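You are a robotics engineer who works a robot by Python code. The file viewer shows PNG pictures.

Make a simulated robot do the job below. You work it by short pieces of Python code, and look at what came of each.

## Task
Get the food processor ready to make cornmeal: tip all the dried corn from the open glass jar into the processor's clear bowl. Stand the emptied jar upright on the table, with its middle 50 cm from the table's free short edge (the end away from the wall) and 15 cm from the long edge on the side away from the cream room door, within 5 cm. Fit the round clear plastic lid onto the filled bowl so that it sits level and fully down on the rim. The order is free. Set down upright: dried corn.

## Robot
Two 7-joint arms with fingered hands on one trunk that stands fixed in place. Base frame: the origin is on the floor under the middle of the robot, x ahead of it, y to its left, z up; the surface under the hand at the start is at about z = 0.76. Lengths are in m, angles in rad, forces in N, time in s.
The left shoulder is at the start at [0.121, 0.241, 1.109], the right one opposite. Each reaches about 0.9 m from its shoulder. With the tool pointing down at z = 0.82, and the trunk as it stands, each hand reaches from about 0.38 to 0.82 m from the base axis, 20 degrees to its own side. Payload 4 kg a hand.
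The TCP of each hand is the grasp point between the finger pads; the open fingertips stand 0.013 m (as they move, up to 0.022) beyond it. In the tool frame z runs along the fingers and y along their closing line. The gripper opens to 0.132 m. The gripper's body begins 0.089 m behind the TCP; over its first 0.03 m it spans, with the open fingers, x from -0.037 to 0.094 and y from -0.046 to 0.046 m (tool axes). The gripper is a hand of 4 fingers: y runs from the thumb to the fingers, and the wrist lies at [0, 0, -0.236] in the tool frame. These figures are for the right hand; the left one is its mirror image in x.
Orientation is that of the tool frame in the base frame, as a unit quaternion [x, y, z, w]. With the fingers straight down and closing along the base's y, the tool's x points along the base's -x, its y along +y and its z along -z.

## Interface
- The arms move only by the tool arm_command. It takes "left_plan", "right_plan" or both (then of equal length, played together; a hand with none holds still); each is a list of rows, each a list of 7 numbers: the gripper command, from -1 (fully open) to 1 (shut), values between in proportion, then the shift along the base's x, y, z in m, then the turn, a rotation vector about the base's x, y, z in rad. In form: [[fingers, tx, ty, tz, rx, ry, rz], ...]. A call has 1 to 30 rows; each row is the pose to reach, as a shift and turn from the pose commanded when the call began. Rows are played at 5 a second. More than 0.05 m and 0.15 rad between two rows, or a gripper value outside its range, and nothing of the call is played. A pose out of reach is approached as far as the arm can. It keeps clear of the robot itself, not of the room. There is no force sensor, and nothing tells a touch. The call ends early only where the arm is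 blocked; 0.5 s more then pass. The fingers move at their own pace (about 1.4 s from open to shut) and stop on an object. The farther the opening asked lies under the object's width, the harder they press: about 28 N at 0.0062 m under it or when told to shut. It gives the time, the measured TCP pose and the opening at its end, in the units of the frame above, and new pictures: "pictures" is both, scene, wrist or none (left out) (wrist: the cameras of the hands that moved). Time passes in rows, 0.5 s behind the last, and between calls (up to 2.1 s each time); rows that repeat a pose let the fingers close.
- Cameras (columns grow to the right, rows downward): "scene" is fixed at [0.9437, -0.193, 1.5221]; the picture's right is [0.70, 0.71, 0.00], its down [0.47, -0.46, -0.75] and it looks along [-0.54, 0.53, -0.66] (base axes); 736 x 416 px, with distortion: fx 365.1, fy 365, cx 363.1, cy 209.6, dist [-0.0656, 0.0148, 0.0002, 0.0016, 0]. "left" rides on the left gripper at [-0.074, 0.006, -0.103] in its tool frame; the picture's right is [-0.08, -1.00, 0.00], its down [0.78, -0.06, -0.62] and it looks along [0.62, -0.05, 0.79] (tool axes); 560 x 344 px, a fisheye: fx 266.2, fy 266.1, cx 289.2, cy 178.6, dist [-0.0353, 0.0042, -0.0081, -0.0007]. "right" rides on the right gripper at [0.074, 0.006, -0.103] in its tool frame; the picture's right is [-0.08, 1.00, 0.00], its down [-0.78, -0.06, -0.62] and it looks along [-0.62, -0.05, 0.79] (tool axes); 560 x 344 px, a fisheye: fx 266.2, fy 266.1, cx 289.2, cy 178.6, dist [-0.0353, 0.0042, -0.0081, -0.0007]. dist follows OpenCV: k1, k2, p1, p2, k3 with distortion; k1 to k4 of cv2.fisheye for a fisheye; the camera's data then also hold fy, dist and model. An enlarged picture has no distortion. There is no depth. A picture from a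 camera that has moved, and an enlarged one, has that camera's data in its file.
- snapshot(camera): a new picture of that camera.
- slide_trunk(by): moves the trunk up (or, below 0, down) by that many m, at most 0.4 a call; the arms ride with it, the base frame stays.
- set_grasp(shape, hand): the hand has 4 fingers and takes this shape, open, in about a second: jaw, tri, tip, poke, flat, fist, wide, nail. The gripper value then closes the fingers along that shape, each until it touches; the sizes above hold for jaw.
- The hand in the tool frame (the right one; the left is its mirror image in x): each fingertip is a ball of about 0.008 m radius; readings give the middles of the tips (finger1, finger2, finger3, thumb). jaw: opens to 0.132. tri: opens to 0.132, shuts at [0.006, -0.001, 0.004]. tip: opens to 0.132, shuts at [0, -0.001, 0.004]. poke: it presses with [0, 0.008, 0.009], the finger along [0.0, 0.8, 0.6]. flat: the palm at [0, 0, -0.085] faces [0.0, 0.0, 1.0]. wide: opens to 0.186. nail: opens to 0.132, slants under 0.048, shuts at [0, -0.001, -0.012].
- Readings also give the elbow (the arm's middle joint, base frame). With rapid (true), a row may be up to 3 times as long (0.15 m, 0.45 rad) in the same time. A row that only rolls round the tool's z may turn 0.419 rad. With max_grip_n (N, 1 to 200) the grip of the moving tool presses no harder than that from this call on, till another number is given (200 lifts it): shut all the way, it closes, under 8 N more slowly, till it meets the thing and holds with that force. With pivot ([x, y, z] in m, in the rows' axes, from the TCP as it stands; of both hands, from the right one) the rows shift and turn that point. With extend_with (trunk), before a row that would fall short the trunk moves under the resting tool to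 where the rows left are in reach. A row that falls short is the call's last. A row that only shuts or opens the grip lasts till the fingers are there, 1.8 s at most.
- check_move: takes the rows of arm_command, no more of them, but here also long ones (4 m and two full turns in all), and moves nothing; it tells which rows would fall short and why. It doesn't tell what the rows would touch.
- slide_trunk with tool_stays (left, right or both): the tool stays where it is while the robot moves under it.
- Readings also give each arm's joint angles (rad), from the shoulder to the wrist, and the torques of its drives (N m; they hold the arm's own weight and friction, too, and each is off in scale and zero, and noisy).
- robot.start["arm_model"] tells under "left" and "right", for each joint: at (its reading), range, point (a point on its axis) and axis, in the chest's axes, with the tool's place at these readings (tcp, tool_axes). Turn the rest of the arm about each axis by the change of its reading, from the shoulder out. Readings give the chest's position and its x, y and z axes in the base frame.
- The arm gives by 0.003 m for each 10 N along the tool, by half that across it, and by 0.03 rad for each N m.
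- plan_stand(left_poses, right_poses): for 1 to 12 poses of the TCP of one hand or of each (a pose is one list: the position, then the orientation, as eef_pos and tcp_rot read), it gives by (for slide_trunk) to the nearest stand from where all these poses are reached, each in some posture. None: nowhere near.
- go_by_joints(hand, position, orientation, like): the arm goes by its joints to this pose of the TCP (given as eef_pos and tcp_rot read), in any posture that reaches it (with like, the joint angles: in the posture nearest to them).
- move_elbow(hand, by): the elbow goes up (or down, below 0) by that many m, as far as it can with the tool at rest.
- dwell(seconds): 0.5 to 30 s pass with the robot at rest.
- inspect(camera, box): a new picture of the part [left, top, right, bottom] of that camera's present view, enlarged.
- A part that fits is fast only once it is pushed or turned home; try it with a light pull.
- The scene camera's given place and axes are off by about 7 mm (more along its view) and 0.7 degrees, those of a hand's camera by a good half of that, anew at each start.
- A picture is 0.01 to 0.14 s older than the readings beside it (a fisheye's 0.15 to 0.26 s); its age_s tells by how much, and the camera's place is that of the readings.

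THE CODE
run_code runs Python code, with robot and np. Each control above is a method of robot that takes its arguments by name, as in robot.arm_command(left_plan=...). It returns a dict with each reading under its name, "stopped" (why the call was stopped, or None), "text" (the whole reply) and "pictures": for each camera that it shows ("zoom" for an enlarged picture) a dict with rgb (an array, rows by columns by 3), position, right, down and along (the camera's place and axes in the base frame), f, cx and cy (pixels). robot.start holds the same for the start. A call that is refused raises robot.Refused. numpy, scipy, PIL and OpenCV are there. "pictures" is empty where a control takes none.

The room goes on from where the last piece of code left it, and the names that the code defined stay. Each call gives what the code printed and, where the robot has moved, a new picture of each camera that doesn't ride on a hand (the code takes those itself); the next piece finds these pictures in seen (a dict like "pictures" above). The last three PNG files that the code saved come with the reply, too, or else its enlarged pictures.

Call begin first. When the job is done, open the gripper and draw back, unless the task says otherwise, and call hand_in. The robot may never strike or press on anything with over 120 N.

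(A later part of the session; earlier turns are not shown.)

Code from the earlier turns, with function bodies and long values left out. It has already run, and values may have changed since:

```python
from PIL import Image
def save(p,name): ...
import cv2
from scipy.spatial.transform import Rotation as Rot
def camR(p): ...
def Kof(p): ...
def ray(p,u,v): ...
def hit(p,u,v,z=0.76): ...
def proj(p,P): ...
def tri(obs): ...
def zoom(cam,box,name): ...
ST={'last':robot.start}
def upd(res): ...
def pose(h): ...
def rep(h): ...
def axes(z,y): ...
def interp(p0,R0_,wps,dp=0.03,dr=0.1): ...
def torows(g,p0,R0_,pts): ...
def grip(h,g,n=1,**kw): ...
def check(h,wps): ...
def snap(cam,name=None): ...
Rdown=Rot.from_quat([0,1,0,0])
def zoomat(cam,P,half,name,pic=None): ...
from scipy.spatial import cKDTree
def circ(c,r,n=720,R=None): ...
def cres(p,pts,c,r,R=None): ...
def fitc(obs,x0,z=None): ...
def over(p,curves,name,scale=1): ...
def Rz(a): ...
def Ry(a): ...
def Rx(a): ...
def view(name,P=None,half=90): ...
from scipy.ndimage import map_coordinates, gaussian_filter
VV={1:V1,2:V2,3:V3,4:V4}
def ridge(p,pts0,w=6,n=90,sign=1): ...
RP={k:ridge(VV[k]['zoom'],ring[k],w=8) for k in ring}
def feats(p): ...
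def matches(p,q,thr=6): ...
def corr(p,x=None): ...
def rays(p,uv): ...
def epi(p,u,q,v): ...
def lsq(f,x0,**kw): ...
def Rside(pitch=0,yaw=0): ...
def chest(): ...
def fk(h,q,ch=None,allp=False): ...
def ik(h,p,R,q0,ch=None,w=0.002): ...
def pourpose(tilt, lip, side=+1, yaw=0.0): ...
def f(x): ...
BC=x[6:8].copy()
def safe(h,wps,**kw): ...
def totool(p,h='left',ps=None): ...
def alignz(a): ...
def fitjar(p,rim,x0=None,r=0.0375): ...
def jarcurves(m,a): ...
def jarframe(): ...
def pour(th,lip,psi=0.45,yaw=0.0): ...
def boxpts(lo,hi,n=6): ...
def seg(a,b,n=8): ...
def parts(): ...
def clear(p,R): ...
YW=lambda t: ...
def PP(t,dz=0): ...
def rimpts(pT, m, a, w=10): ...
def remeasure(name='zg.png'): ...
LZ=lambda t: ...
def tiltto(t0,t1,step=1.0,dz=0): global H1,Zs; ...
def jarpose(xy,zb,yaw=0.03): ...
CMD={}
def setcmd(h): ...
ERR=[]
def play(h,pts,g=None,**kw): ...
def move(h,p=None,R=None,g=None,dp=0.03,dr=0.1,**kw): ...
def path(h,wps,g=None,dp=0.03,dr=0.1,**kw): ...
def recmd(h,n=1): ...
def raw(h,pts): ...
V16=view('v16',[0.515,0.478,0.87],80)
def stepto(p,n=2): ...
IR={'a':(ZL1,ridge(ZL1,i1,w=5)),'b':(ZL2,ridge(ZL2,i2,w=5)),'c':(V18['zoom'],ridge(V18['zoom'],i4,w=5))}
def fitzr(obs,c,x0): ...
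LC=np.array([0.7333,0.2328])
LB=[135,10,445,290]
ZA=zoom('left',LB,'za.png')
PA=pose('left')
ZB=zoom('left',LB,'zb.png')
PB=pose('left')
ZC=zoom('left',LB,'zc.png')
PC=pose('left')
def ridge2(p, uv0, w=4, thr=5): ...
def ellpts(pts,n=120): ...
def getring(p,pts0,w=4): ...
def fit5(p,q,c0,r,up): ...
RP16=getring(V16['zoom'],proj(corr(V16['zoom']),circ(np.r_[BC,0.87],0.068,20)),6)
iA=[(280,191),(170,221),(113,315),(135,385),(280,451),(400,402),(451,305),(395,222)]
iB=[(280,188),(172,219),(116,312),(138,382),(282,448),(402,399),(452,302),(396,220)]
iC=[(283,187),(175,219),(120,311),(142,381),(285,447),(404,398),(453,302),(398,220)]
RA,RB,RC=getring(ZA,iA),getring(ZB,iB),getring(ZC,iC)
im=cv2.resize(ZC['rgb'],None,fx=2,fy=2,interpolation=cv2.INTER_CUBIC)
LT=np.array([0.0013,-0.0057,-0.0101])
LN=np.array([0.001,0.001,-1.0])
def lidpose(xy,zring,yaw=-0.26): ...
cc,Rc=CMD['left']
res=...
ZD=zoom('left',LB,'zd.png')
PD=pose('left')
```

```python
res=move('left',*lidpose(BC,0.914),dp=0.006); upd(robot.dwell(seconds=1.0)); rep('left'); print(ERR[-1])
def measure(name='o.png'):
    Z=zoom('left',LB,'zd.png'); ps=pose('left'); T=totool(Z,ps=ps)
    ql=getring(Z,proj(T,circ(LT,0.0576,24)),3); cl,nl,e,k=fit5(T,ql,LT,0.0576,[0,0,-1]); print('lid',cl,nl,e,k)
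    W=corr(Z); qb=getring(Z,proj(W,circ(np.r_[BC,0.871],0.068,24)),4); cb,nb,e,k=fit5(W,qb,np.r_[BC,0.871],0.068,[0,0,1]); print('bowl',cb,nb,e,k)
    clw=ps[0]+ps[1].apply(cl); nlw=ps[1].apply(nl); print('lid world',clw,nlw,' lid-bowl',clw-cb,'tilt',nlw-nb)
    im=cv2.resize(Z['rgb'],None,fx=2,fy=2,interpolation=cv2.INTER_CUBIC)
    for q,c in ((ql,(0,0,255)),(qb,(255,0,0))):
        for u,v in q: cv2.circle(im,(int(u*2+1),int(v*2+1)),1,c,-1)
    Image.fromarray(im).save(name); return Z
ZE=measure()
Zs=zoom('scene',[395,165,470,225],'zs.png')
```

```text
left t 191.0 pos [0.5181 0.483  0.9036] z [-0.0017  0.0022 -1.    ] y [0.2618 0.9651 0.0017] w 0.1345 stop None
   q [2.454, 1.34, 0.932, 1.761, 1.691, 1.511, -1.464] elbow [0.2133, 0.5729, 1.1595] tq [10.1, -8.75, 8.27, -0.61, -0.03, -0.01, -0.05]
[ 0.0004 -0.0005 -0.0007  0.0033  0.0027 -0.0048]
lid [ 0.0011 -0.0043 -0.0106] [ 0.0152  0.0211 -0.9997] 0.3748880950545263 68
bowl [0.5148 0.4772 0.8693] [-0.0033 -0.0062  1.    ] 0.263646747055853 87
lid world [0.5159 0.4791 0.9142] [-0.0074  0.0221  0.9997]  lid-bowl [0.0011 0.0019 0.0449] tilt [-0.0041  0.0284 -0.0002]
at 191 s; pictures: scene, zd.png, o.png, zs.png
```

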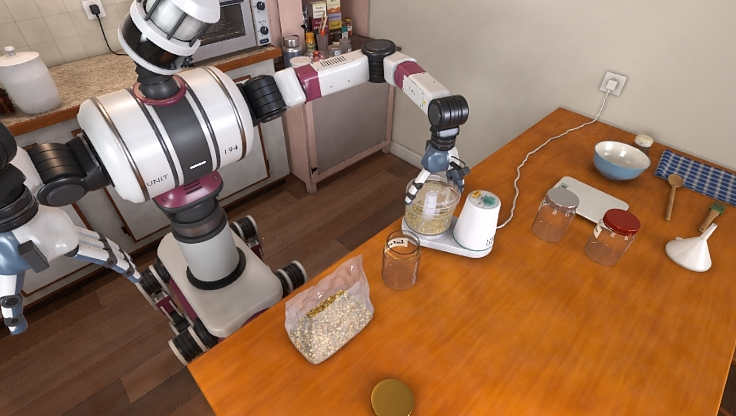

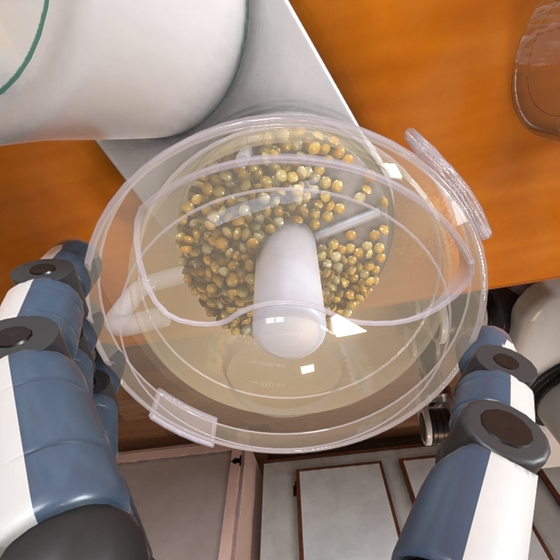

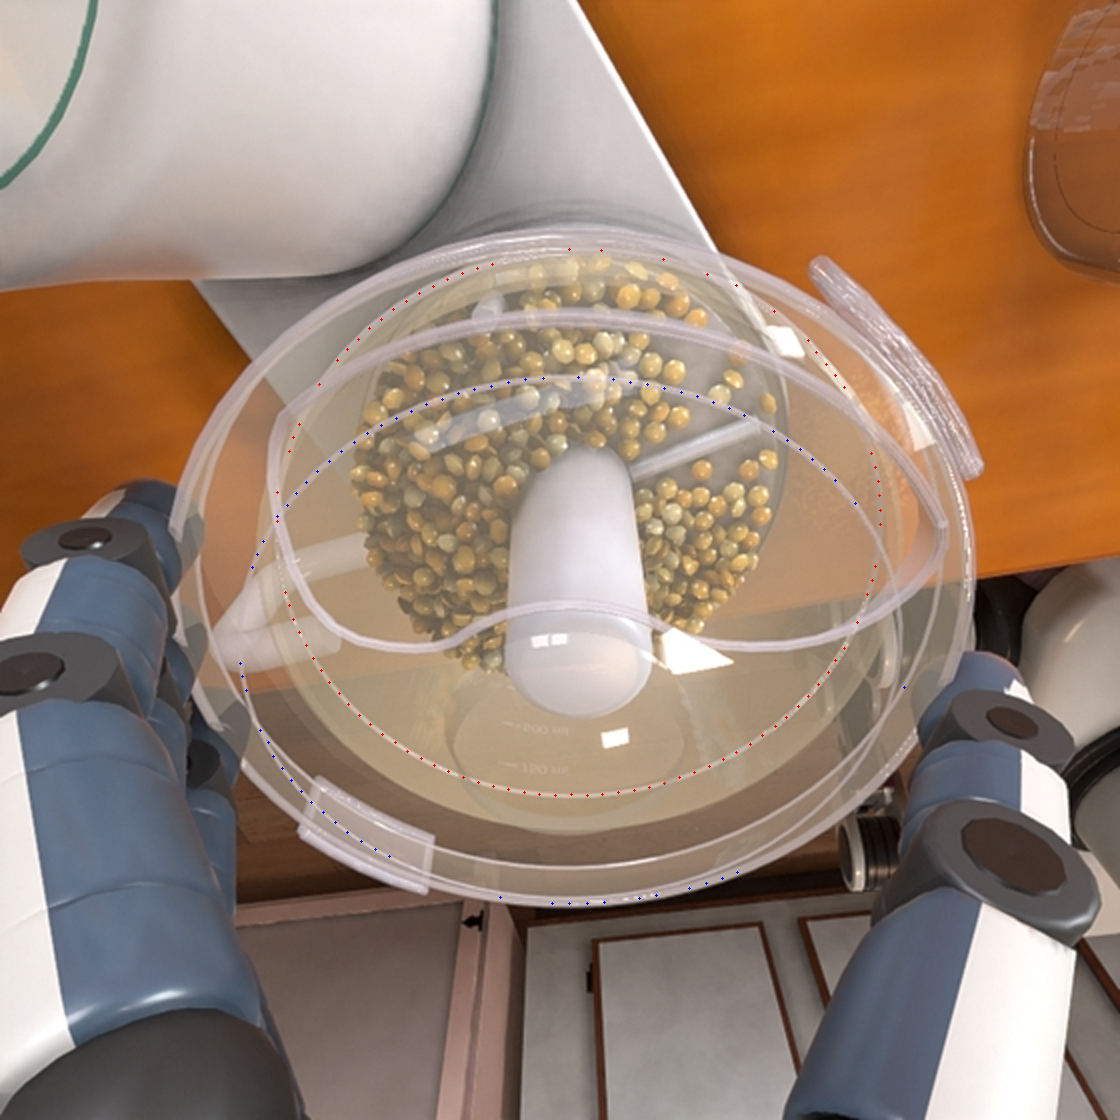

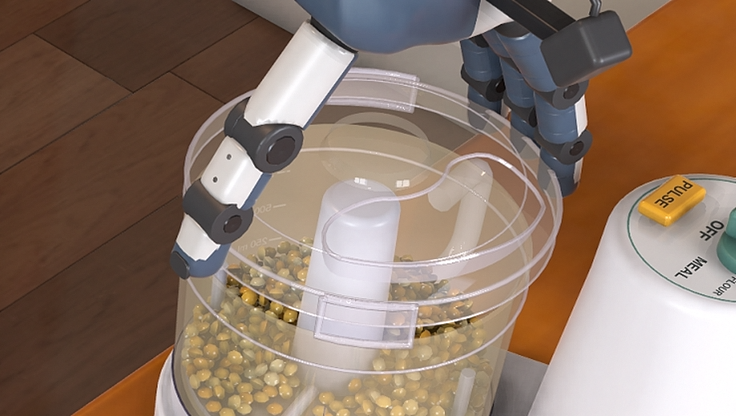

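```python
def lidR(x): return Rot.from_rotvec([x[3]*10,x[4]*10,0])*Rot.from_rotvec([np.pi,0,0])
TA=totool(ZA,ps=PA)
bA=np.array([(280,440),(230,434),(340,435),(380,419),(93,285),(95,260),(103,325),(115,350),(468,300),(462,330),(440,372)],float)
cA,nA,_,_=fit5(TA,RA,[0,0,-0.012],0.0576,[0,0,-1]); RAl=alignz(-nA)*Rot.from_rotvec([np.pi,0,0]); print(cA,nA)
fb=lambda x,q: cres(TA,q,cA-nA*x[0],x[1],RAl)
xb,s=lsq(lambda x:fb(x,bA),np.array([0.022,0.07])); print(xb,s.fun)
qb=ridge2(ZA,proj(TA,circ(cA-nA*xb[0],xb[1],180,RAl)),2.0); qb=qb[qb[:,1]>240]
xb,s=lsq(lambda x:fb(x,qb),xb); print('skirt bottom: below inner ring, radius',xb,len(qb),np.median(np.abs(s.fun)))
def fitlid(Z,T,x0=None,show=None):
    x=np.r_[LT,0,0] if x0 is None else x0
    for w in (3.5,2.0,1.5):
        R=lidR(x); n=R.apply([0,0,1])
        q1=ridge2(Z,proj(T,circ(x[:3],0.0576,180,R)),w); q1=q1[(q1[:,1]<335)|((q1[:,1]>375)&(q1[:,1]<428))]
        q2=ridge2(Z,proj(T,circ(x[:3]-n*xb[0],xb[1],180,R)),w); q2=q2[((q2[:,1]>240)&(q2[:,1]<335))|(q2[:,1]>400)]
        def f(x):
            R=lidR(x); n=R.apply([0,0,1]); return 2*np.r_[cres(T,q1,x[:3],0.0576,R),cres(T,q2,x[:3]-n*xb[0],xb[1],R)]
        x,s=lsq(f,x)
    if show:
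        im=cv2.resize(Z['rgb'],None,fx=2,fy=2,interpolation=cv2.INTER_CUBIC)
        for q,c in ((q1,(0,0,255)),(q2,(255,0,0))):
            for u,v in q: cv2.circle(im,(int(u*2+1),int(v*2+1)),1,c,-1)
        Image.fromarray(im).save(show)
    return x,lidR(x).apply([0,0,1]),np.median(np.abs(s.fun))/2,len(q1),len(q2)
print('A',fitlid(ZA,TA,np.r_[cA,0,0])); print('C',fitlid(ZC,totool(ZC,ps=PC))); print('D',fitlid(ZD,totool(ZD,ps=PD)))
oE=fitlid(ZE,totool(ZE),show='o.png'); print('E',oE)
```

```text
[ 0.0014 -0.0017 -0.0117] [ 0.002   0.0054 -1.    ]
[0.0169 0.0705] [ 1.918   1.8905 -1.2019 -1.1411  0.2023  0.4862  3.0717  3.7277 -1.3463 -2.5077 -3.4341]
skirt bottom: below inner ring, radius [0.0187 0.0717] 105 0.10857035163797712
A (array([ 0.0014, -0.0017, -0.0116,  0.0006, -0.0002]), array([ 0.0022,  0.0065, -1.    ]), np.float64(0.10099227385222025), 109, 86)
C (array([ 0.0016, -0.0058, -0.0097,  0.0001, -0.0004]), array([ 0.0042,  0.0011, -1.    ]), np.float64(0.09915961978226862), 115, 73)
D (array([ 0.0001, -0.0043, -0.0117,  0.0027, -0.0037]), array([ 0.0366,  0.027 , -0.999 ]), np.float64(0.3839237865403975), 70, 33)
E (array([ 0.0013, -0.0043, -0.0094, -0.0001, -0.0019]), array([ 0.0193, -0.0012, -0.9998]), np.float64(0.10311384750227677), 60, 37)
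at 191 s; pictures: o.png
```

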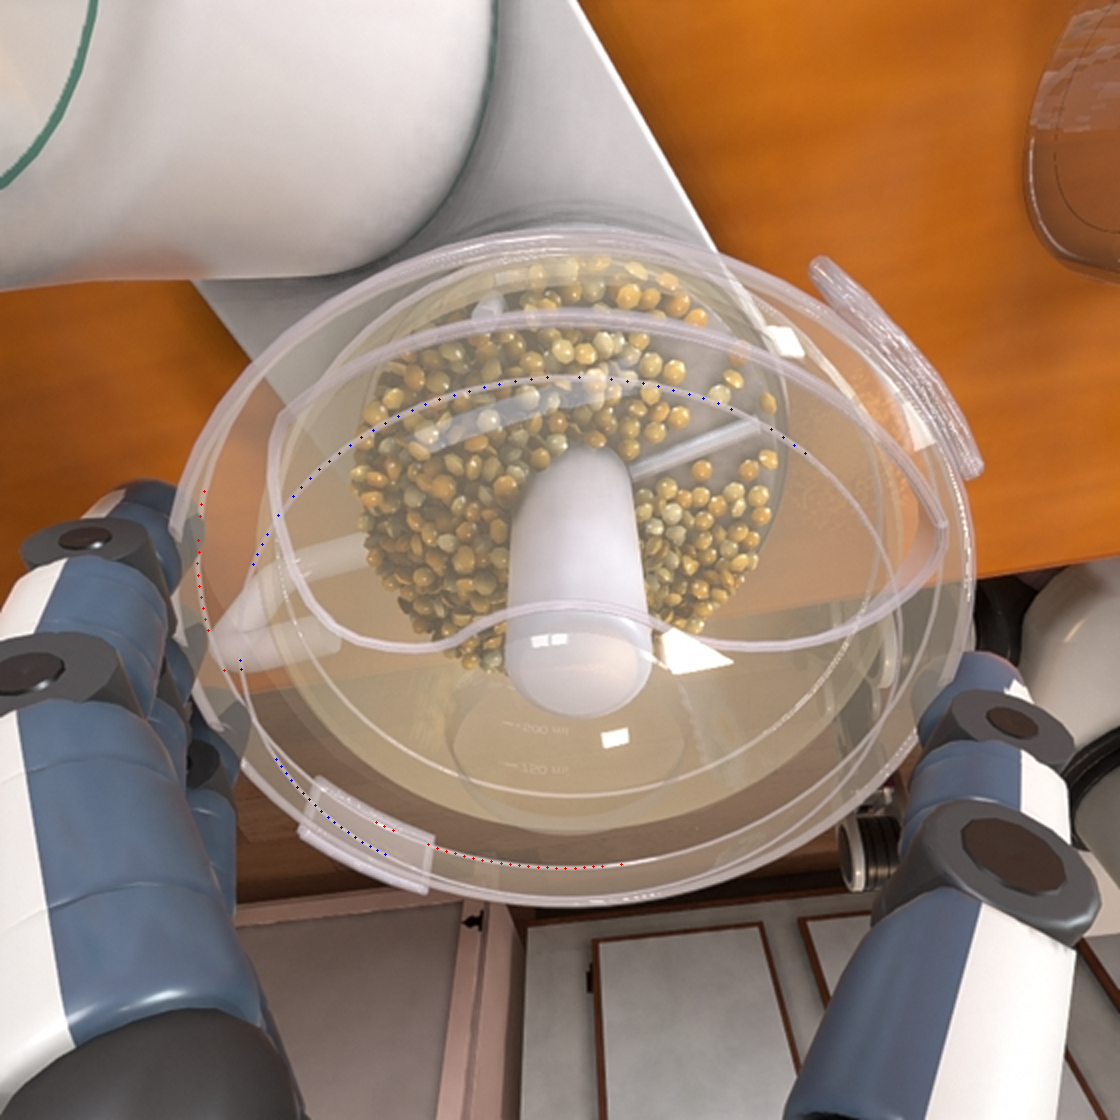

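```python
for nm,Z,ps in (('A',ZA,PA),('B',ZB,PB),('C',ZC,PC),('D',ZD,PD),('E',ZE,pose('left'))):
    T=totool(Z,ps=ps); print(nm,T['position'],T['right'],T['along'],T['f'],T['cx'],T['cy'])
Ts=[totool(Z,ps=ps) for Z,ps in ((ZA,PA),(ZB,PB),(ZC,PC),(ZD,PD),(ZE,pose('left')))]
TF={k:np.mean([t[k] for t in Ts],axis=0) for k in ('position','right','down','along')}
def fixT(Z): q=dict(Z); q.update(TF); return q
def fitlid(Z,T,x0=None,show=None,ws=(6,4,2.5,1.5)):
    x=np.r_[LT,0,0] if x0 is None else x0
    for w in ws:
        R=lidR(x); n=R.apply([0,0,1])
        q1=ridge2(Z,proj(T,circ(x[:3],0.0576,180,R)),w); q1=q1[(q1[:,1]<335)|((q1[:,1]>385)&(q1[:,1]<425)&(w<3))]
        q2=ridge2(Z,proj(T,circ(x[:3]-n*xb[0],xb[1],180,R)),w); q2=q2[((q2[:,1]>240)&(q2[:,1]<335))|(q2[:,1]>(425 if w>3 else 400))]
        def f(x):
            R=lidR(x); n=R.apply([0,0,1]); return 2*np.r_[cres(T,q1,x[:3],0.0576,R),cres(T,q2,x[:3]-n*xb[0],xb[1],R)]
        x,s=lsq(f,x)
    if show:
        im=cv2.resize(Z['rgb'],None,fx=2,fy=2,interpolation=cv2.INTER_CUBIC)
        for q,c in ((q1,(0,0,255)),(q2,(255,0,0))):
            for u,v in q: cv2.circle(im,(int(u*2+1),int(v*2+1)),1,c,-1)
        Image.fromarray(im).save(show)
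    return x,lidR(x).apply([0,0,1]),np.median(np.abs(s.fun))/2,len(q1),len(q2)
oA=fitlid(ZA,fixT(ZA),np.r_[cA,0,0]);print('A',oA); oC=fitlid(ZC,fixT(ZC)); print('C',oC); print('D',fitlid(ZD,fixT(ZD),oC[0]))
oE=fitlid(ZE,fixT(ZE),oC[0],show='o.png'); print('E',oE)
```

```text
A [-0.0778  0.0042 -0.103 ] [-0.0757 -0.9971  0.005 ] [ 0.6138 -0.0427  0.7883] 337.5 277.8 344.0
B [-0.0784  0.0023 -0.1028] [-0.0755 -0.9971  0.0048] [ 0.6144 -0.0427  0.7879] 337.5 277.8 344.0
C [-0.0772  0.0023 -0.1041] [-0.0771 -0.997   0.004 ] [ 0.6115 -0.0441  0.7901] 337.5 277.8 344.0
D [-0.0782  0.0039 -0.1029] [-0.0743 -0.9972  0.004 ] [ 0.6144 -0.0427  0.7878] 337.5 277.8 344.0
E [-0.0778  0.0035 -0.1034] [-0.0763 -0.9971  0.0055] [ 0.6143 -0.0426  0.7879] 337.5 277.8 344.0
A (array([ 0.0013, -0.0027, -0.0119,  0.0007, -0.0002]), array([ 0.0023,  0.0068, -1.    ]), np.float64(0.10148206553060848), 101, 86)
C (array([ 0.0012, -0.0047, -0.0091,  0.0001, -0.0001]), array([ 0.0014,  0.0008, -1.    ]), np.float64(0.09895086614846929), 107, 73)
D (array([ 0.0012, -0.0045, -0.009 , -0.0002, -0.0019]), array([ 0.0185, -0.0016, -0.9998]), np.float64(0.10773453482966264), 99, 74)
E (array([ 0.0012, -0.0045, -0.009 , -0.0002, -0.0019]), array([ 0.0189, -0.0018, -0.9998]), np.float64(0.10678125743797523), 91, 70)
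at 191 s; pictures: o.png
```

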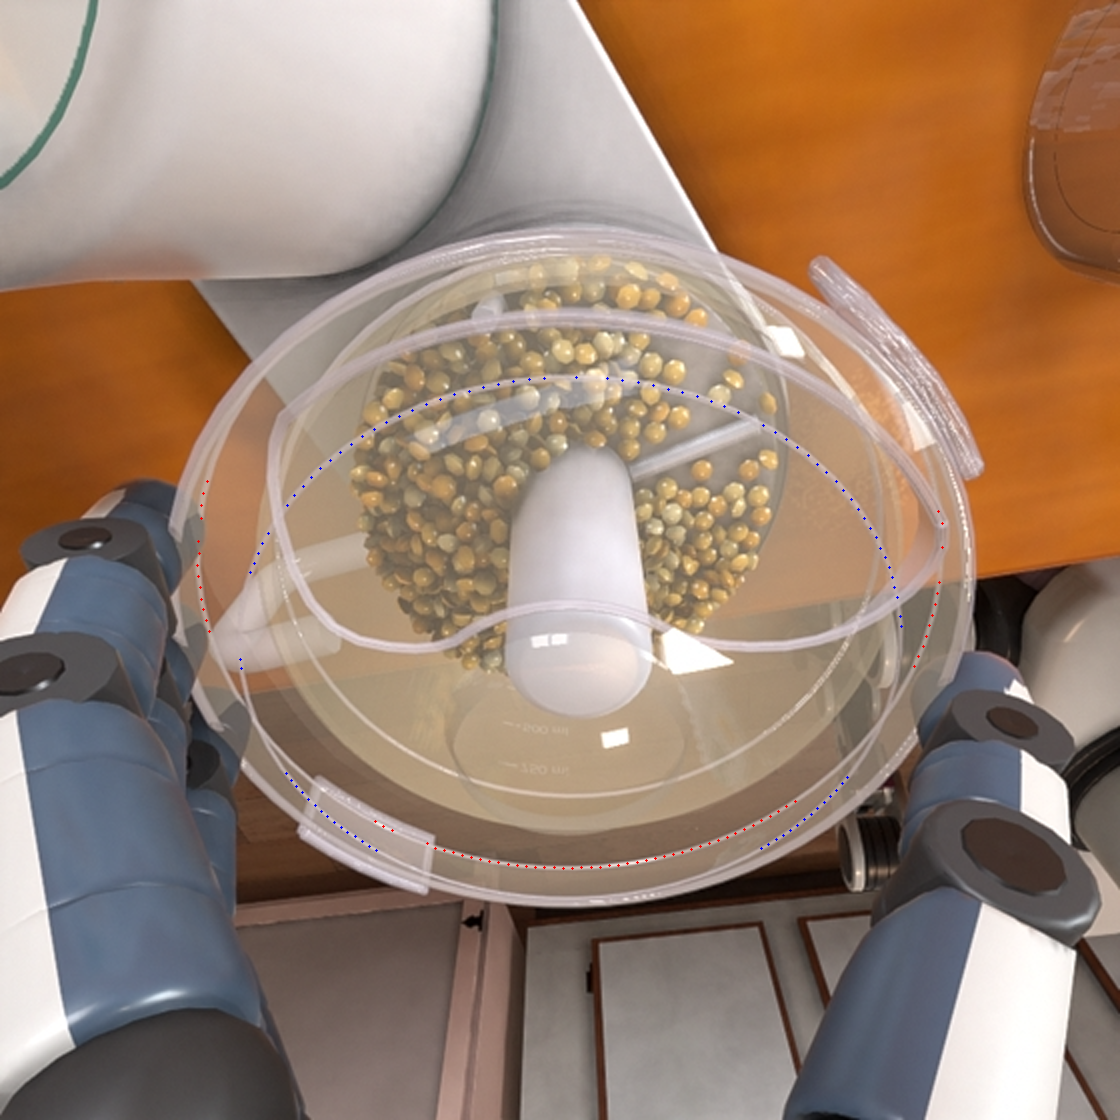

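```python
XL=oE[0]
def rel(show=None):
    global XL
    Z=zoom('left',LB,'zd.png'); T=fixT(Z); o=fitlid(Z,T,XL,ws=(3,2,1.5)); XL=o[0]; cl,nl=o[0][:3],o[1]
    P,R=pose('left'); c0=R.inv().apply(np.r_[BC,0.8705]-P); x=np.r_[c0,0,0]
    for w in (5,3,1.5):
        q=ridge2(Z,proj(T,circ(x[:3],0.068,180,lidR(x))),w)
        x,s=lsq(lambda x:2*cres(T,q,x[:3],0.068,lidR(x)),x)
    cb,nb=x[:3],lidR(x).apply([0,0,1])
    d=cl-nl*0.02-cb; h=d@nb; off=R.apply(d-nb*h); tilt=R.apply(np.cross(nl,nb))
    print('lid',cl,nl,o[2:],'| bowl w',P+R.apply(cb),R.apply(nb),round(np.median(np.abs(s.fun))/2,2),len(q)); print('  offset of lid',off,'inner ring above bowl ring',(cl-cb)@nb,'turn needed',tilt)
    if show:
        im=cv2.resize(Z['rgb'],None,fx=2,fy=2,interpolation=cv2.INTER_CUBIC)
        for u,v in q: cv2.circle(im,(int(u*2+1),int(v*2+1)),1,(255,0,0),-1)
        Image.fromarray(im).save(show)
    return off,tilt,(cl-cb)@nb
off,tilt,h=rel()
def fix(off,tilt,dz=0):
    p,R=CMD['left']; piv=p+R.apply(XL[:3]+[0,0,0.02]); D=Rot.from_rotvec(tilt)
    res=move('left',piv+D.apply(p-piv)-off+[0,0,dz],D*R,dp=0.002,dr=0.01); upd(robot.dwell(seconds=0.7)); print('tq',ST['last']['left_joint torques'],'P',pose('left')[0],'cmd',CMD['left'][0]); return res
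fix(off,tilt); off,tilt,h=rel('o.png')
Zs=zoom('scene',[395,165,470,225],'zs.png')
```

```text
lid [ 0.0012 -0.0045 -0.009 ] [ 0.0187 -0.0019 -0.9998] (np.float64(0.10230860948159509), 91, 69) | bowl w [0.5148 0.4768 0.8691] [-0.005  -0.0049  1.    ] 0.12 143
  offset of lid [0.0014 0.0022 0.    ] inner ring above bowl ring 0.043497984929106434 turn needed [0.0057 0.0119 0.0001]
tq [9.75, -8.77, 8.49, -0.48, -0.02, 0.02, 0.03] P [0.5165 0.4811 0.9031] cmd [0.5165 0.4813 0.9039]
lid [ 0.0012 -0.0045 -0.009 ] [ 0.0189 -0.0019 -0.9998] (np.float64(0.1120915492581929), 91, 70) | bowl w [0.5153 0.4773 0.8689] [ 0.0148 -0.0011  0.9999] 0.16 115
  offset of lid [-0.0012 -0.0001  0.    ] inner ring above bowl ring 0.04314166056431251 turn needed [-0.0071  0.025   0.0001]
at 192 s; pictures: scene, zd.png, o.png, zs.png
```

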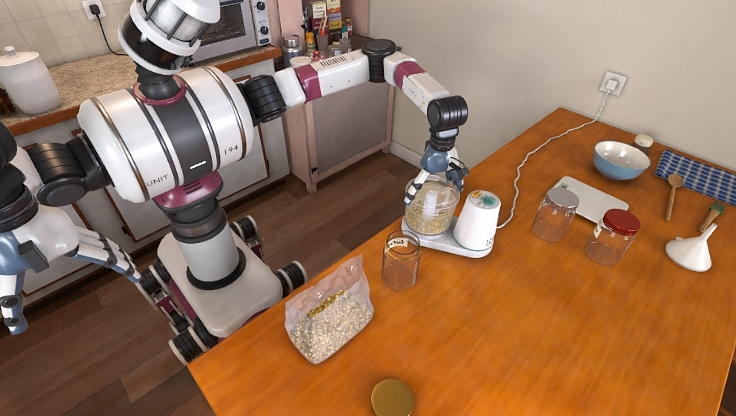

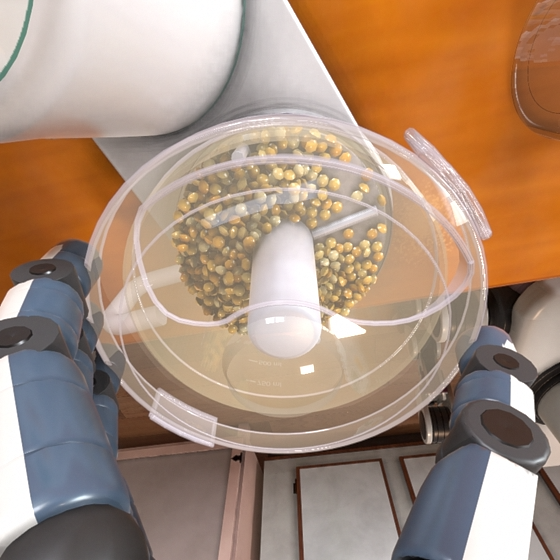

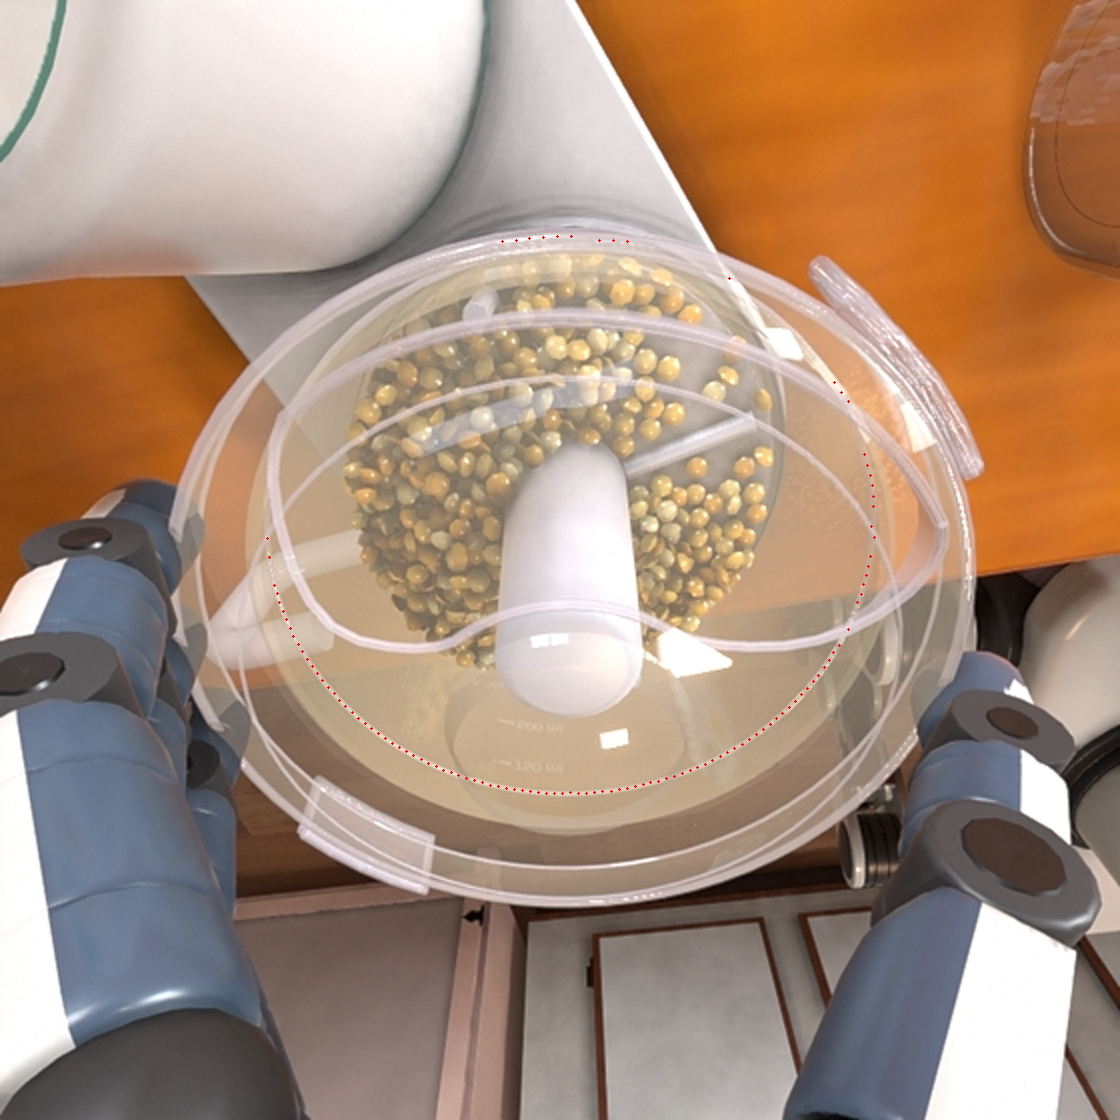

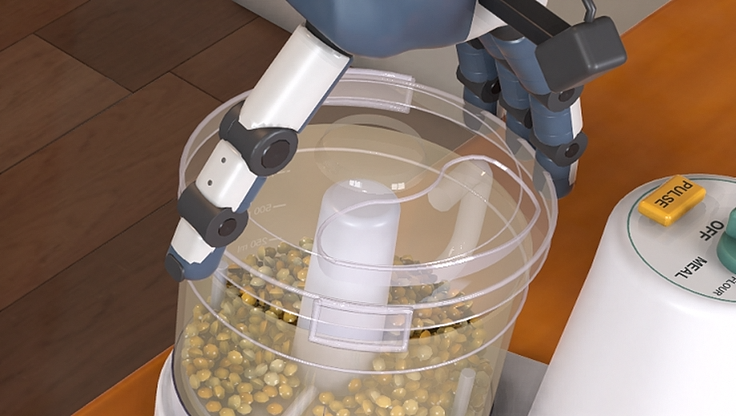

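```python
def rel(show=None):
    global XL
    Z=zoom('left',LB,'zd.png'); T=fixT(Z); o=fitlid(Z,T,XL,ws=(3,2,1.5)); XL=o[0]; cl,nl=o[0][:3],o[1]
    P,R=pose('left'); x=R.inv().apply(np.r_[0.5148,0.4769,0.8691]-P)
    nb=R.inv().apply([-0.004,-0.004,1]); nb/=np.linalg.norm(nb); Rb=alignz(-nb)*Rot.from_rotvec([np.pi,0,0])
    for w in (4,2.5,1.5):
        q=ridge2(Z,proj(T,circ(x,0.068,180,Rb)),w); q=q[q[:,1]>150]
        x,s=lsq(lambda x:2*cres(T,q,x,0.068,Rb),x)
    cb=x
    d=cl-nl*0.02-cb; h=d@nb; off=R.apply(d-nb*h); tilt=R.apply(np.cross(nl,nb))
    print('lid',cl,nl,round(o[2],2),o[3:],'| bowl w',P+R.apply(cb),round(np.median(np.abs(s.fun))/2,2),len(q)); print('  offset of lid',off,'inner ring above bowl ring',round((cl-cb)@nb,4),'turn needed',tilt)
    if show:
        im=cv2.resize(Z['rgb'],None,fx=2,fy=2,interpolation=cv2.INTER_CUBIC)
        for u,v in q: cv2.circle(im,(int(u*2+1),int(v*2+1)),1,(255,0,0),-1)
        Image.fromarray(im).save(show)
    return off,tilt,(cl-cb)@nb
off,tilt,h=rel()
fix(off,tilt,-0.003); off,tilt,h=rel('o.png')
Zs=zoom('scene',[395,165,470,225],'zs.png')
```

```text
lid [ 0.0012 -0.0045 -0.009 ] [ 0.0189 -0.002  -0.9998] 0.11 (90, 70) | bowl w [0.514  0.4771 0.8689] 0.1 123
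  offset of lid [0.0005 0.0001 0.    ] inner ring above bowl ring 0.0432 turn needed [-0.0043  0.0062  0.    ]
tq [10.43, -8.82, 8.37, -0.15, 0.02, 0.02, 0.01] P [0.5156 0.4806 0.9004] cmd [0.5161 0.4812 0.9008]
lid [ 0.0011 -0.0044 -0.0089] [ 0.0088 -0.0003 -1.    ] 0.11 (88, 67) | bowl w [0.5134 0.4768 0.8694] 0.11 130
  offset of lid [ 0.0001 -0.0001 -0.    ] inner ring above bowl ring 0.0399 turn needed [ 0.0041 -0.0093 -0.    ]
at 194 s; pictures: scene, zd.png, o.png, zs.png
```

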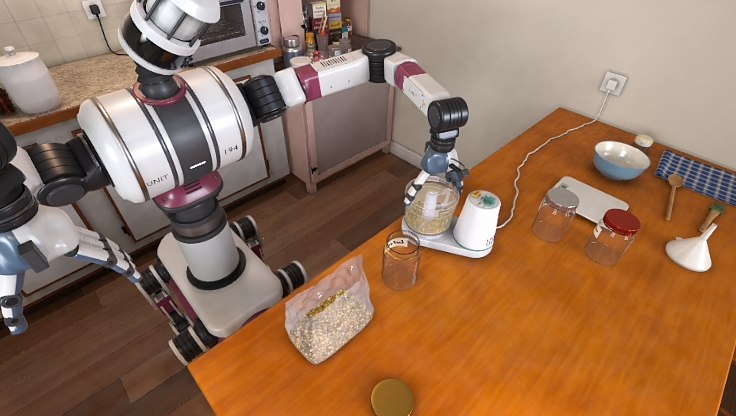

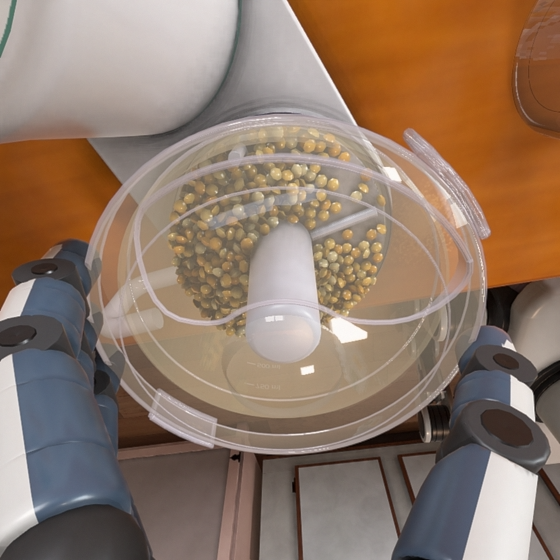

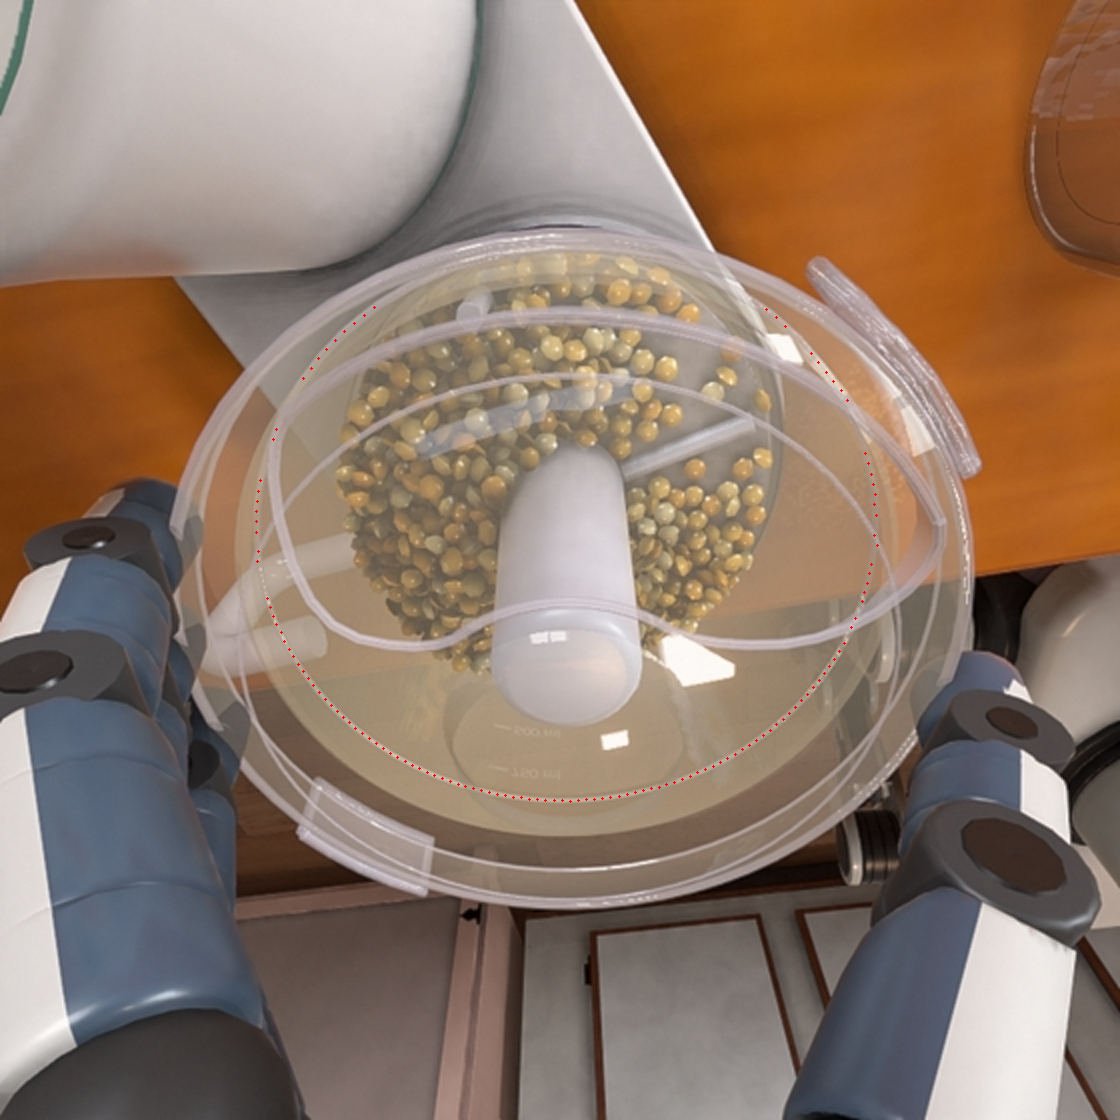

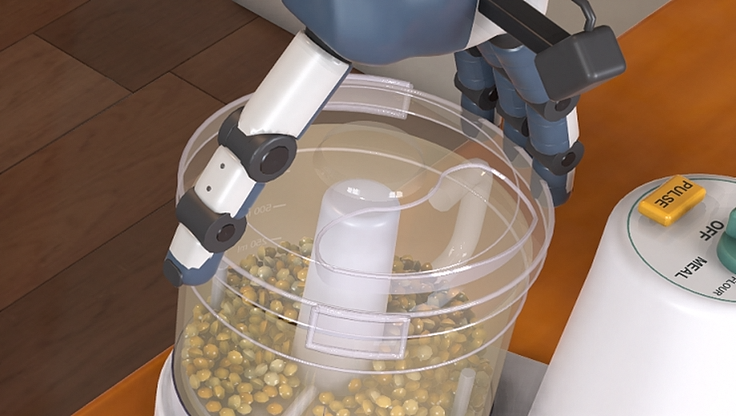

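```python
fix(off*0,tilt*0.5,-0.003); off,tilt,h=rel()
for k in range(3):
    fix(np.zeros(3),np.zeros(3),-0.003); off,tilt,h=rel()
    tq=ST['last']['left_joint torques']
    if tq[2]<7.0 or abs(tq[4])>0.4 or abs(tq[5])>0.4: print('contact'); break
print(ST['last']['left_fingertips'])
Zs=zoom('scene',[395,165,470,225],'zs.png')
```

```text
tq [10.1, -8.31, 8.12, -0.36, 0.0, 0.0, 0.05] P [0.5165 0.482  0.898 ] cmd [0.516  0.4812 0.8979]
lid [ 0.0011 -0.0044 -0.0089] [ 0.0087 -0.0003 -1.    ] 0.1 (89, 69) | bowl w [0.515  0.4773 0.8696] 0.1 129
  offset of lid [-0.0006  0.0008  0.    ] inner ring above bowl ring 0.0374 turn needed [ 0.0061 -0.0096 -0.    ]
tq [9.97, -8.3, 8.19, -0.38, 0.02, 0.02, 0.02] P [0.5139 0.4822 0.8955] cmd [0.516  0.4812 0.8949]
lid [ 0.0011 -0.0044 -0.0089] [ 0.0064 -0.0008 -1.    ] 0.1 (91, 67) | bowl w [0.5123 0.4774 0.8696] 0.1 130
  offset of lid [-0.0007  0.0009  0.    ] inner ring above bowl ring 0.0348 turn needed [ 0.005  -0.0118 -0.    ]
tq [10.22, -8.0, 8.52, -0.49, 0.01, 0.01, -0.03] P [0.5161 0.4818 0.8916] cmd [0.516  0.4812 0.8919]
lid [ 0.0011 -0.0044 -0.0089] [ 0.0062 -0.0008 -1.    ] 0.1 (96, 67) | bowl w [0.5145 0.4769 0.8691] 0.1 135
  offset of lid [-0.0006  0.001   0.    ] inner ring above bowl ring 0.0314 turn needed [ 0.005  -0.0119 -0.    ]
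tq [10.16, -8.26, 8.11, -0.37, 0.05, 0.01, 0.03] P [0.517  0.4816 0.8893] cmd [0.516  0.4812 0.8889]
lid [ 0.0011 -0.0044 -0.0089] [ 0.0074 -0.001  -1.    ] 0.1 (96, 69) | bowl w [0.5149 0.477  0.8698] 0.1 134
  offset of lid [-0.0001  0.0006  0.    ] inner ring above bowl ring 0.0284 turn needed [ 0.0052 -0.0107 -0.    ]
[[-0.0237, 0.0724, 0.0062], [-0.0001, 0.0771, 0.0031], [0.0232, 0.0739, 0.0051], [-0.0001, -0.0825, -0.0004]]
at 200 s; pictures: scene, zd.png, zs.png
```

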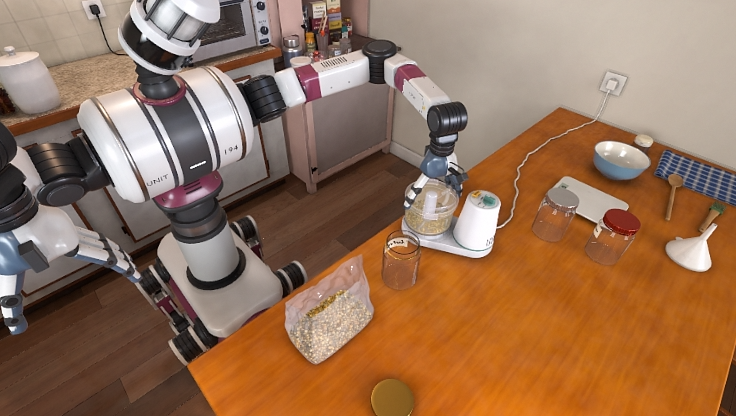

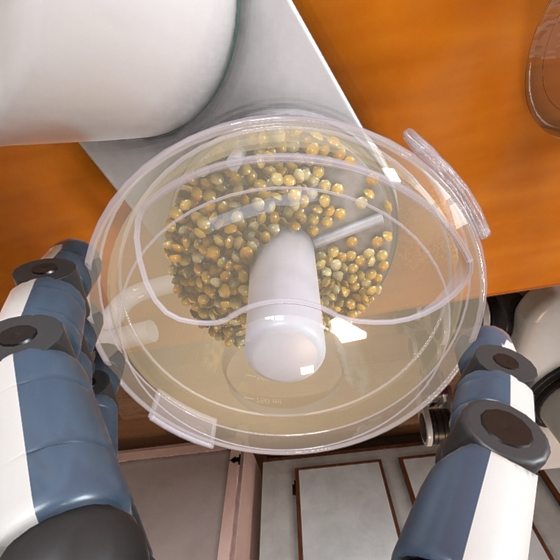

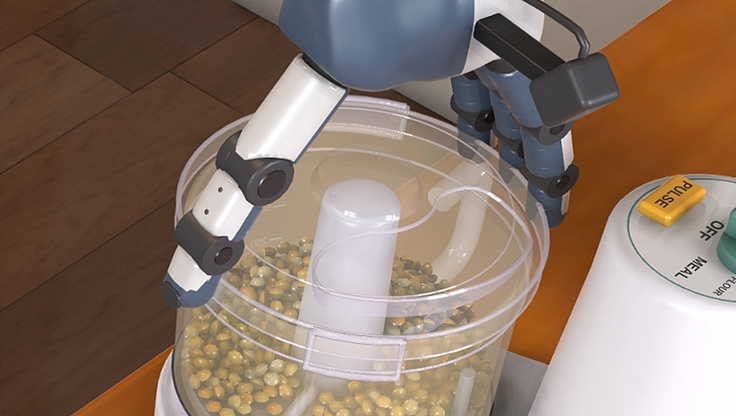

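```python
fix(off*0.7,tilt*0.8,-0.001); off,tilt,h=rel()
for k in range(5):
    fix(np.zeros(3),np.zeros(3),-0.0015); off,tilt,h=rel()
    tq=ST['last']['left_joint torques']
    if tq[2]<6.8 or abs(tq[4])>0.5 or abs(tq[5])>0.5: print('contact'); break
print(ST['last']['left_fingertips'])
Zs=zoom('scene',[395,165,470,225],'zs.png')
```

```text
tq [9.92, -8.76, 8.3, -0.67, 0.01, 0.04, -0.02] P [0.5169 0.4813 0.8889] cmd [0.516  0.4807 0.8879]
lid [ 0.0011 -0.0044 -0.0089] [ 0.0077 -0.0011 -1.    ] 0.1 (96, 68) | bowl w [0.5149 0.4772 0.8699] 0.11 136
  offset of lid [-0.0002  0.0003  0.    ] inner ring above bowl ring 0.0279 turn needed [-0.0043 -0.0051 -0.    ]
tq [10.29, -8.52, 8.4, -0.72, -0.03, -0.02, 0.03] P [0.5164 0.4818 0.8864] cmd [0.516  0.4807 0.8864]
lid [ 0.0011 -0.0044 -0.0089] [ 0.0057 -0.0011 -1.    ] 0.12 (100, 72) | bowl w [0.5146 0.4781 0.8691] 0.1 139
  offset of lid [-0.0004 -0.0001 -0.    ] inner ring above bowl ring 0.0262 turn needed [-0.0046 -0.005  -0.    ]
tq [10.19, -8.14, 8.16, -0.69, -0.05, -0.02, -0.03] P [0.5161 0.4814 0.8852] cmd [0.516  0.4807 0.8849]
lid [ 0.0011 -0.0044 -0.0089] [ 0.0062 -0.0012 -1.    ] 0.1 (101, 65) | bowl w [0.5142 0.4775 0.8695] 0.1 136
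  offset of lid [-0.0003 -0.     -0.    ] inner ring above bowl ring 0.0246 turn needed [-0.0045 -0.0046 -0.    ]
tq [10.3, -8.21, 8.41, -0.74, -0.02, -0.03, 0.01] P [0.5154 0.4811 0.8833] cmd [0.516  0.4807 0.8834]
lid [ 0.0011 -0.0044 -0.0089] [ 0.0066 -0.0012 -1.    ] 0.11 (101, 65) | bowl w [0.5135 0.4772 0.8688] 0.13 139
  offset of lid [-0.0003  0.     -0.    ] inner ring above bowl ring 0.0234 turn needed [-0.0044 -0.0041 -0.    ]
tq [9.74, -8.24, 8.26, -0.14, -0.03, -0.23, 0.03] P [0.5148 0.4815 0.882 ] cmd [0.516  0.4807 0.8819]
lid [ 0.0012 -0.0044 -0.009 ] [ 0.0129  0.0001 -0.9999] 0.11 (99, 69) | bowl w [0.5131 0.4774 0.8692] 0.11 140
  offset of lid [-0.0005  0.0001 -0.    ] inner ring above bowl ring 0.0218 turn needed [ 0.0002 -0.0007 -0.    ]
tq [8.87, -8.51, 7.26, -0.58, 0.09, 0.0, -0.02] P [0.5147 0.4815 0.8818] cmd [0.516  0.4807 0.8804]
lid [ 0.0012 -0.0044 -0.0092] [ 0.0122  0.0006 -0.9999] 0.1 (103, 67) | bowl w [0.5131 0.4774 0.8691] 0.11 141
  offset of lid [-0.0005  0.0001 -0.    ] inner ring above bowl ring 0.0218 turn needed [ 0.0005 -0.0015 -0.    ]
[[-0.0237, 0.0724, 0.0062], [-0.0001, 0.0771, 0.0031], [0.0232, 0.0739, 0.0051], [-0.0001, -0.0825, -0.0004]]
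at 207 s; pictures: scene, zd.png, zs.png
```

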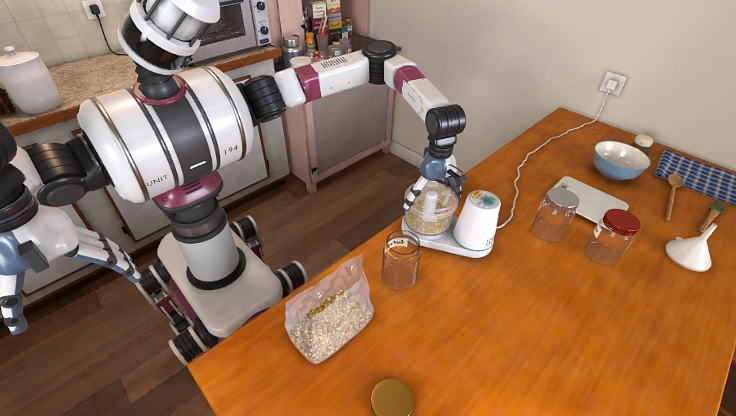

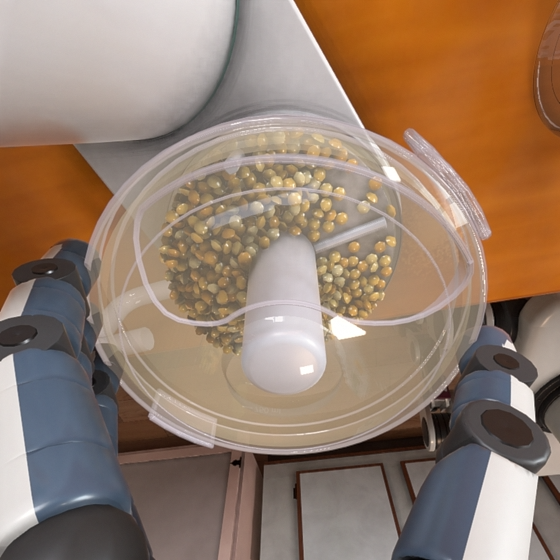

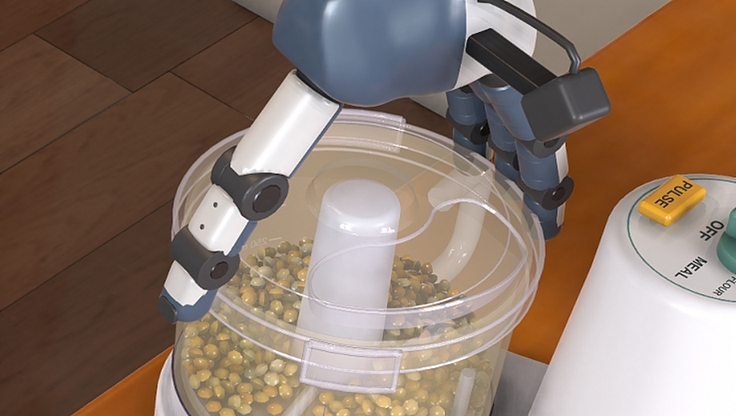

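```python
for k in range(3):
    fix(np.zeros(3),np.zeros(3),-0.0012); off,tilt,h=rel(); print(ST['last']['left_fingertips'])
Zs=zoom('scene',[395,165,470,225],'zs.png')
```

```text
tq [8.17, -7.83, 6.3, 0.09, 0.16, -0.09, 0.03] P [0.5147 0.4815 0.8815] cmd [0.516  0.4807 0.8792]
lid [ 0.0012 -0.0043 -0.0094] [ 0.0116  0.0015 -0.9999] 0.11 (100, 66) | bowl w [0.5131 0.4775 0.8691] 0.1 139
  offset of lid [-0.0005  0.0002 -0.    ] inner ring above bowl ring 0.0219 turn needed [ 0.0015 -0.0003  0.    ]
[[-0.0237, 0.0724, 0.0062], [-0.0001, 0.0771, 0.0031], [0.0232, 0.0739, 0.0051], [-0.0001, -0.0825, -0.0004]]
tq [7.36, -7.52, 5.85, 0.27, 0.23, -0.21, 0.03] P [0.5164 0.4813 0.8816] cmd [0.516  0.4807 0.878 ]
lid [ 0.0012 -0.0043 -0.0096] [ 0.0111  0.0024 -0.9999] 0.11 (99, 67) | bowl w [0.5148 0.4773 0.8694] 0.11 142
  offset of lid [-0.0005  0.0002 -0.    ] inner ring above bowl ring 0.0218 turn needed [ 0.0022 -0.001   0.    ]
[[-0.0237, 0.0724, 0.0062], [-0.0001, 0.0771, 0.0031], [0.0232, 0.0739, 0.0051], [-0.0001, -0.0825, -0.0004]]
tq [6.39, -7.29, 5.06, 0.36, 0.35, -0.3, 0.02] P [0.5165 0.4812 0.8813] cmd [0.516  0.4807 0.8768]
lid [ 0.0012 -0.0042 -0.0099] [ 0.0079  0.0034 -1.    ] 0.12 (102, 65) | bowl w [0.5149 0.4774 0.8693] 0.11 141
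  offset of lid [-0.0005  0.0001 -0.    ] inner ring above bowl ring 0.0218 turn needed [-0.0011  0.0001 -0.    ]
[[-0.0237, 0.0724, 0.0062], [-0.0001, 0.0771, 0.0031], [0.0232, 0.0739, 0.0051], [-0.0001, -0.0825, -0.0004]]
at 210 s; pictures: scene, zd.png, zs.png
```

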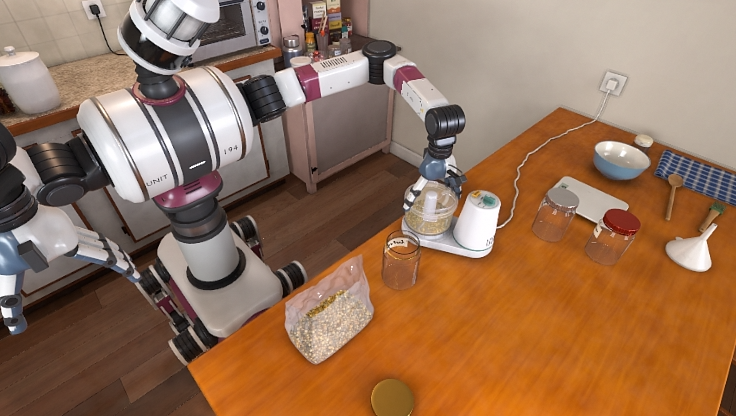

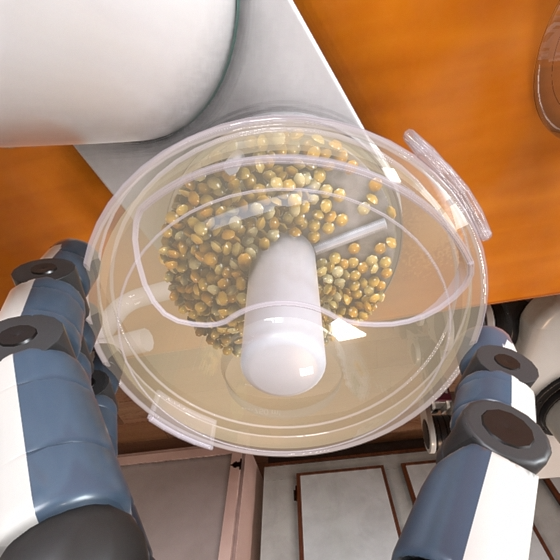

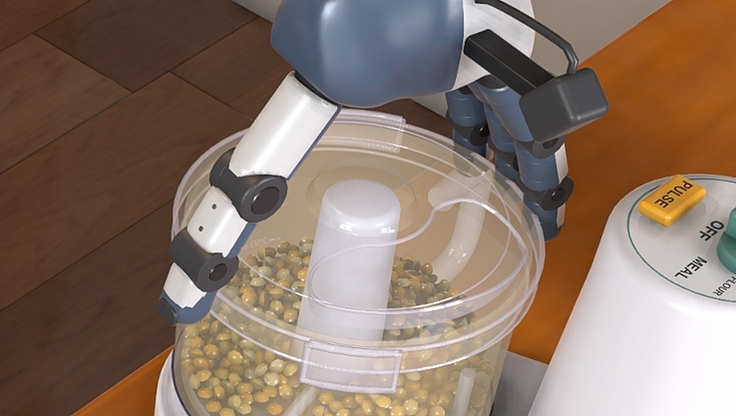

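```python
fix(np.zeros(3),np.zeros(3),0.005); off,tilt,h=rel()
fix(np.zeros(3),np.zeros(3),0.0012); off,tilt,h=rel()
fix(np.zeros(3),np.zeros(3),0.0012); off,tilt,h=rel()
```

```text
tq [9.5, -8.7, 8.3, -0.72, 0.07, 0.01, -0.02] P [0.5162 0.482  0.8823] cmd [0.516  0.4807 0.8818]
lid [ 0.0011 -0.0045 -0.009 ] [ 0.0092  0.0013 -1.    ] 0.11 (101, 67) | bowl w [0.5146 0.4779 0.8694] 0.1 139
  offset of lid [-0.0005  0.0001 -0.    ] inner ring above bowl ring 0.0218 turn needed [-0.001  -0.0004 -0.    ]
tq [10.36, -9.15, 9.09, -0.85, -0.09, 0.02, -0.02] P [0.5163 0.4821 0.8826] cmd [0.516  0.4807 0.883 ]
lid [ 0.0011 -0.0046 -0.0088] [ 0.0102  0.0009 -0.9999] 0.11 (100, 67) | bowl w [0.5147 0.4779 0.8695] 0.12 140
  offset of lid [-0.0005  0.0001 -0.    ] inner ring above bowl ring 0.0219 turn needed [-0.0012  0.0007 -0.    ]
tq [9.97, -8.71, 8.49, -0.47, -0.07, -0.01, 0.0] P [0.5164 0.4815 0.8843] cmd [0.516  0.4807 0.8842]
lid [ 0.0011 -0.0047 -0.0088] [ 0.0039  0.0002 -1.    ] 0.11 (101, 66) | bowl w [0.5144 0.4771 0.8693] 0.12 138
  offset of lid [-0.0003  0.0003 -0.    ] inner ring above bowl ring 0.0238 turn needed [-0.0035 -0.0052 -0.    ]
at 214 s; pictures: scene, zd.png
```

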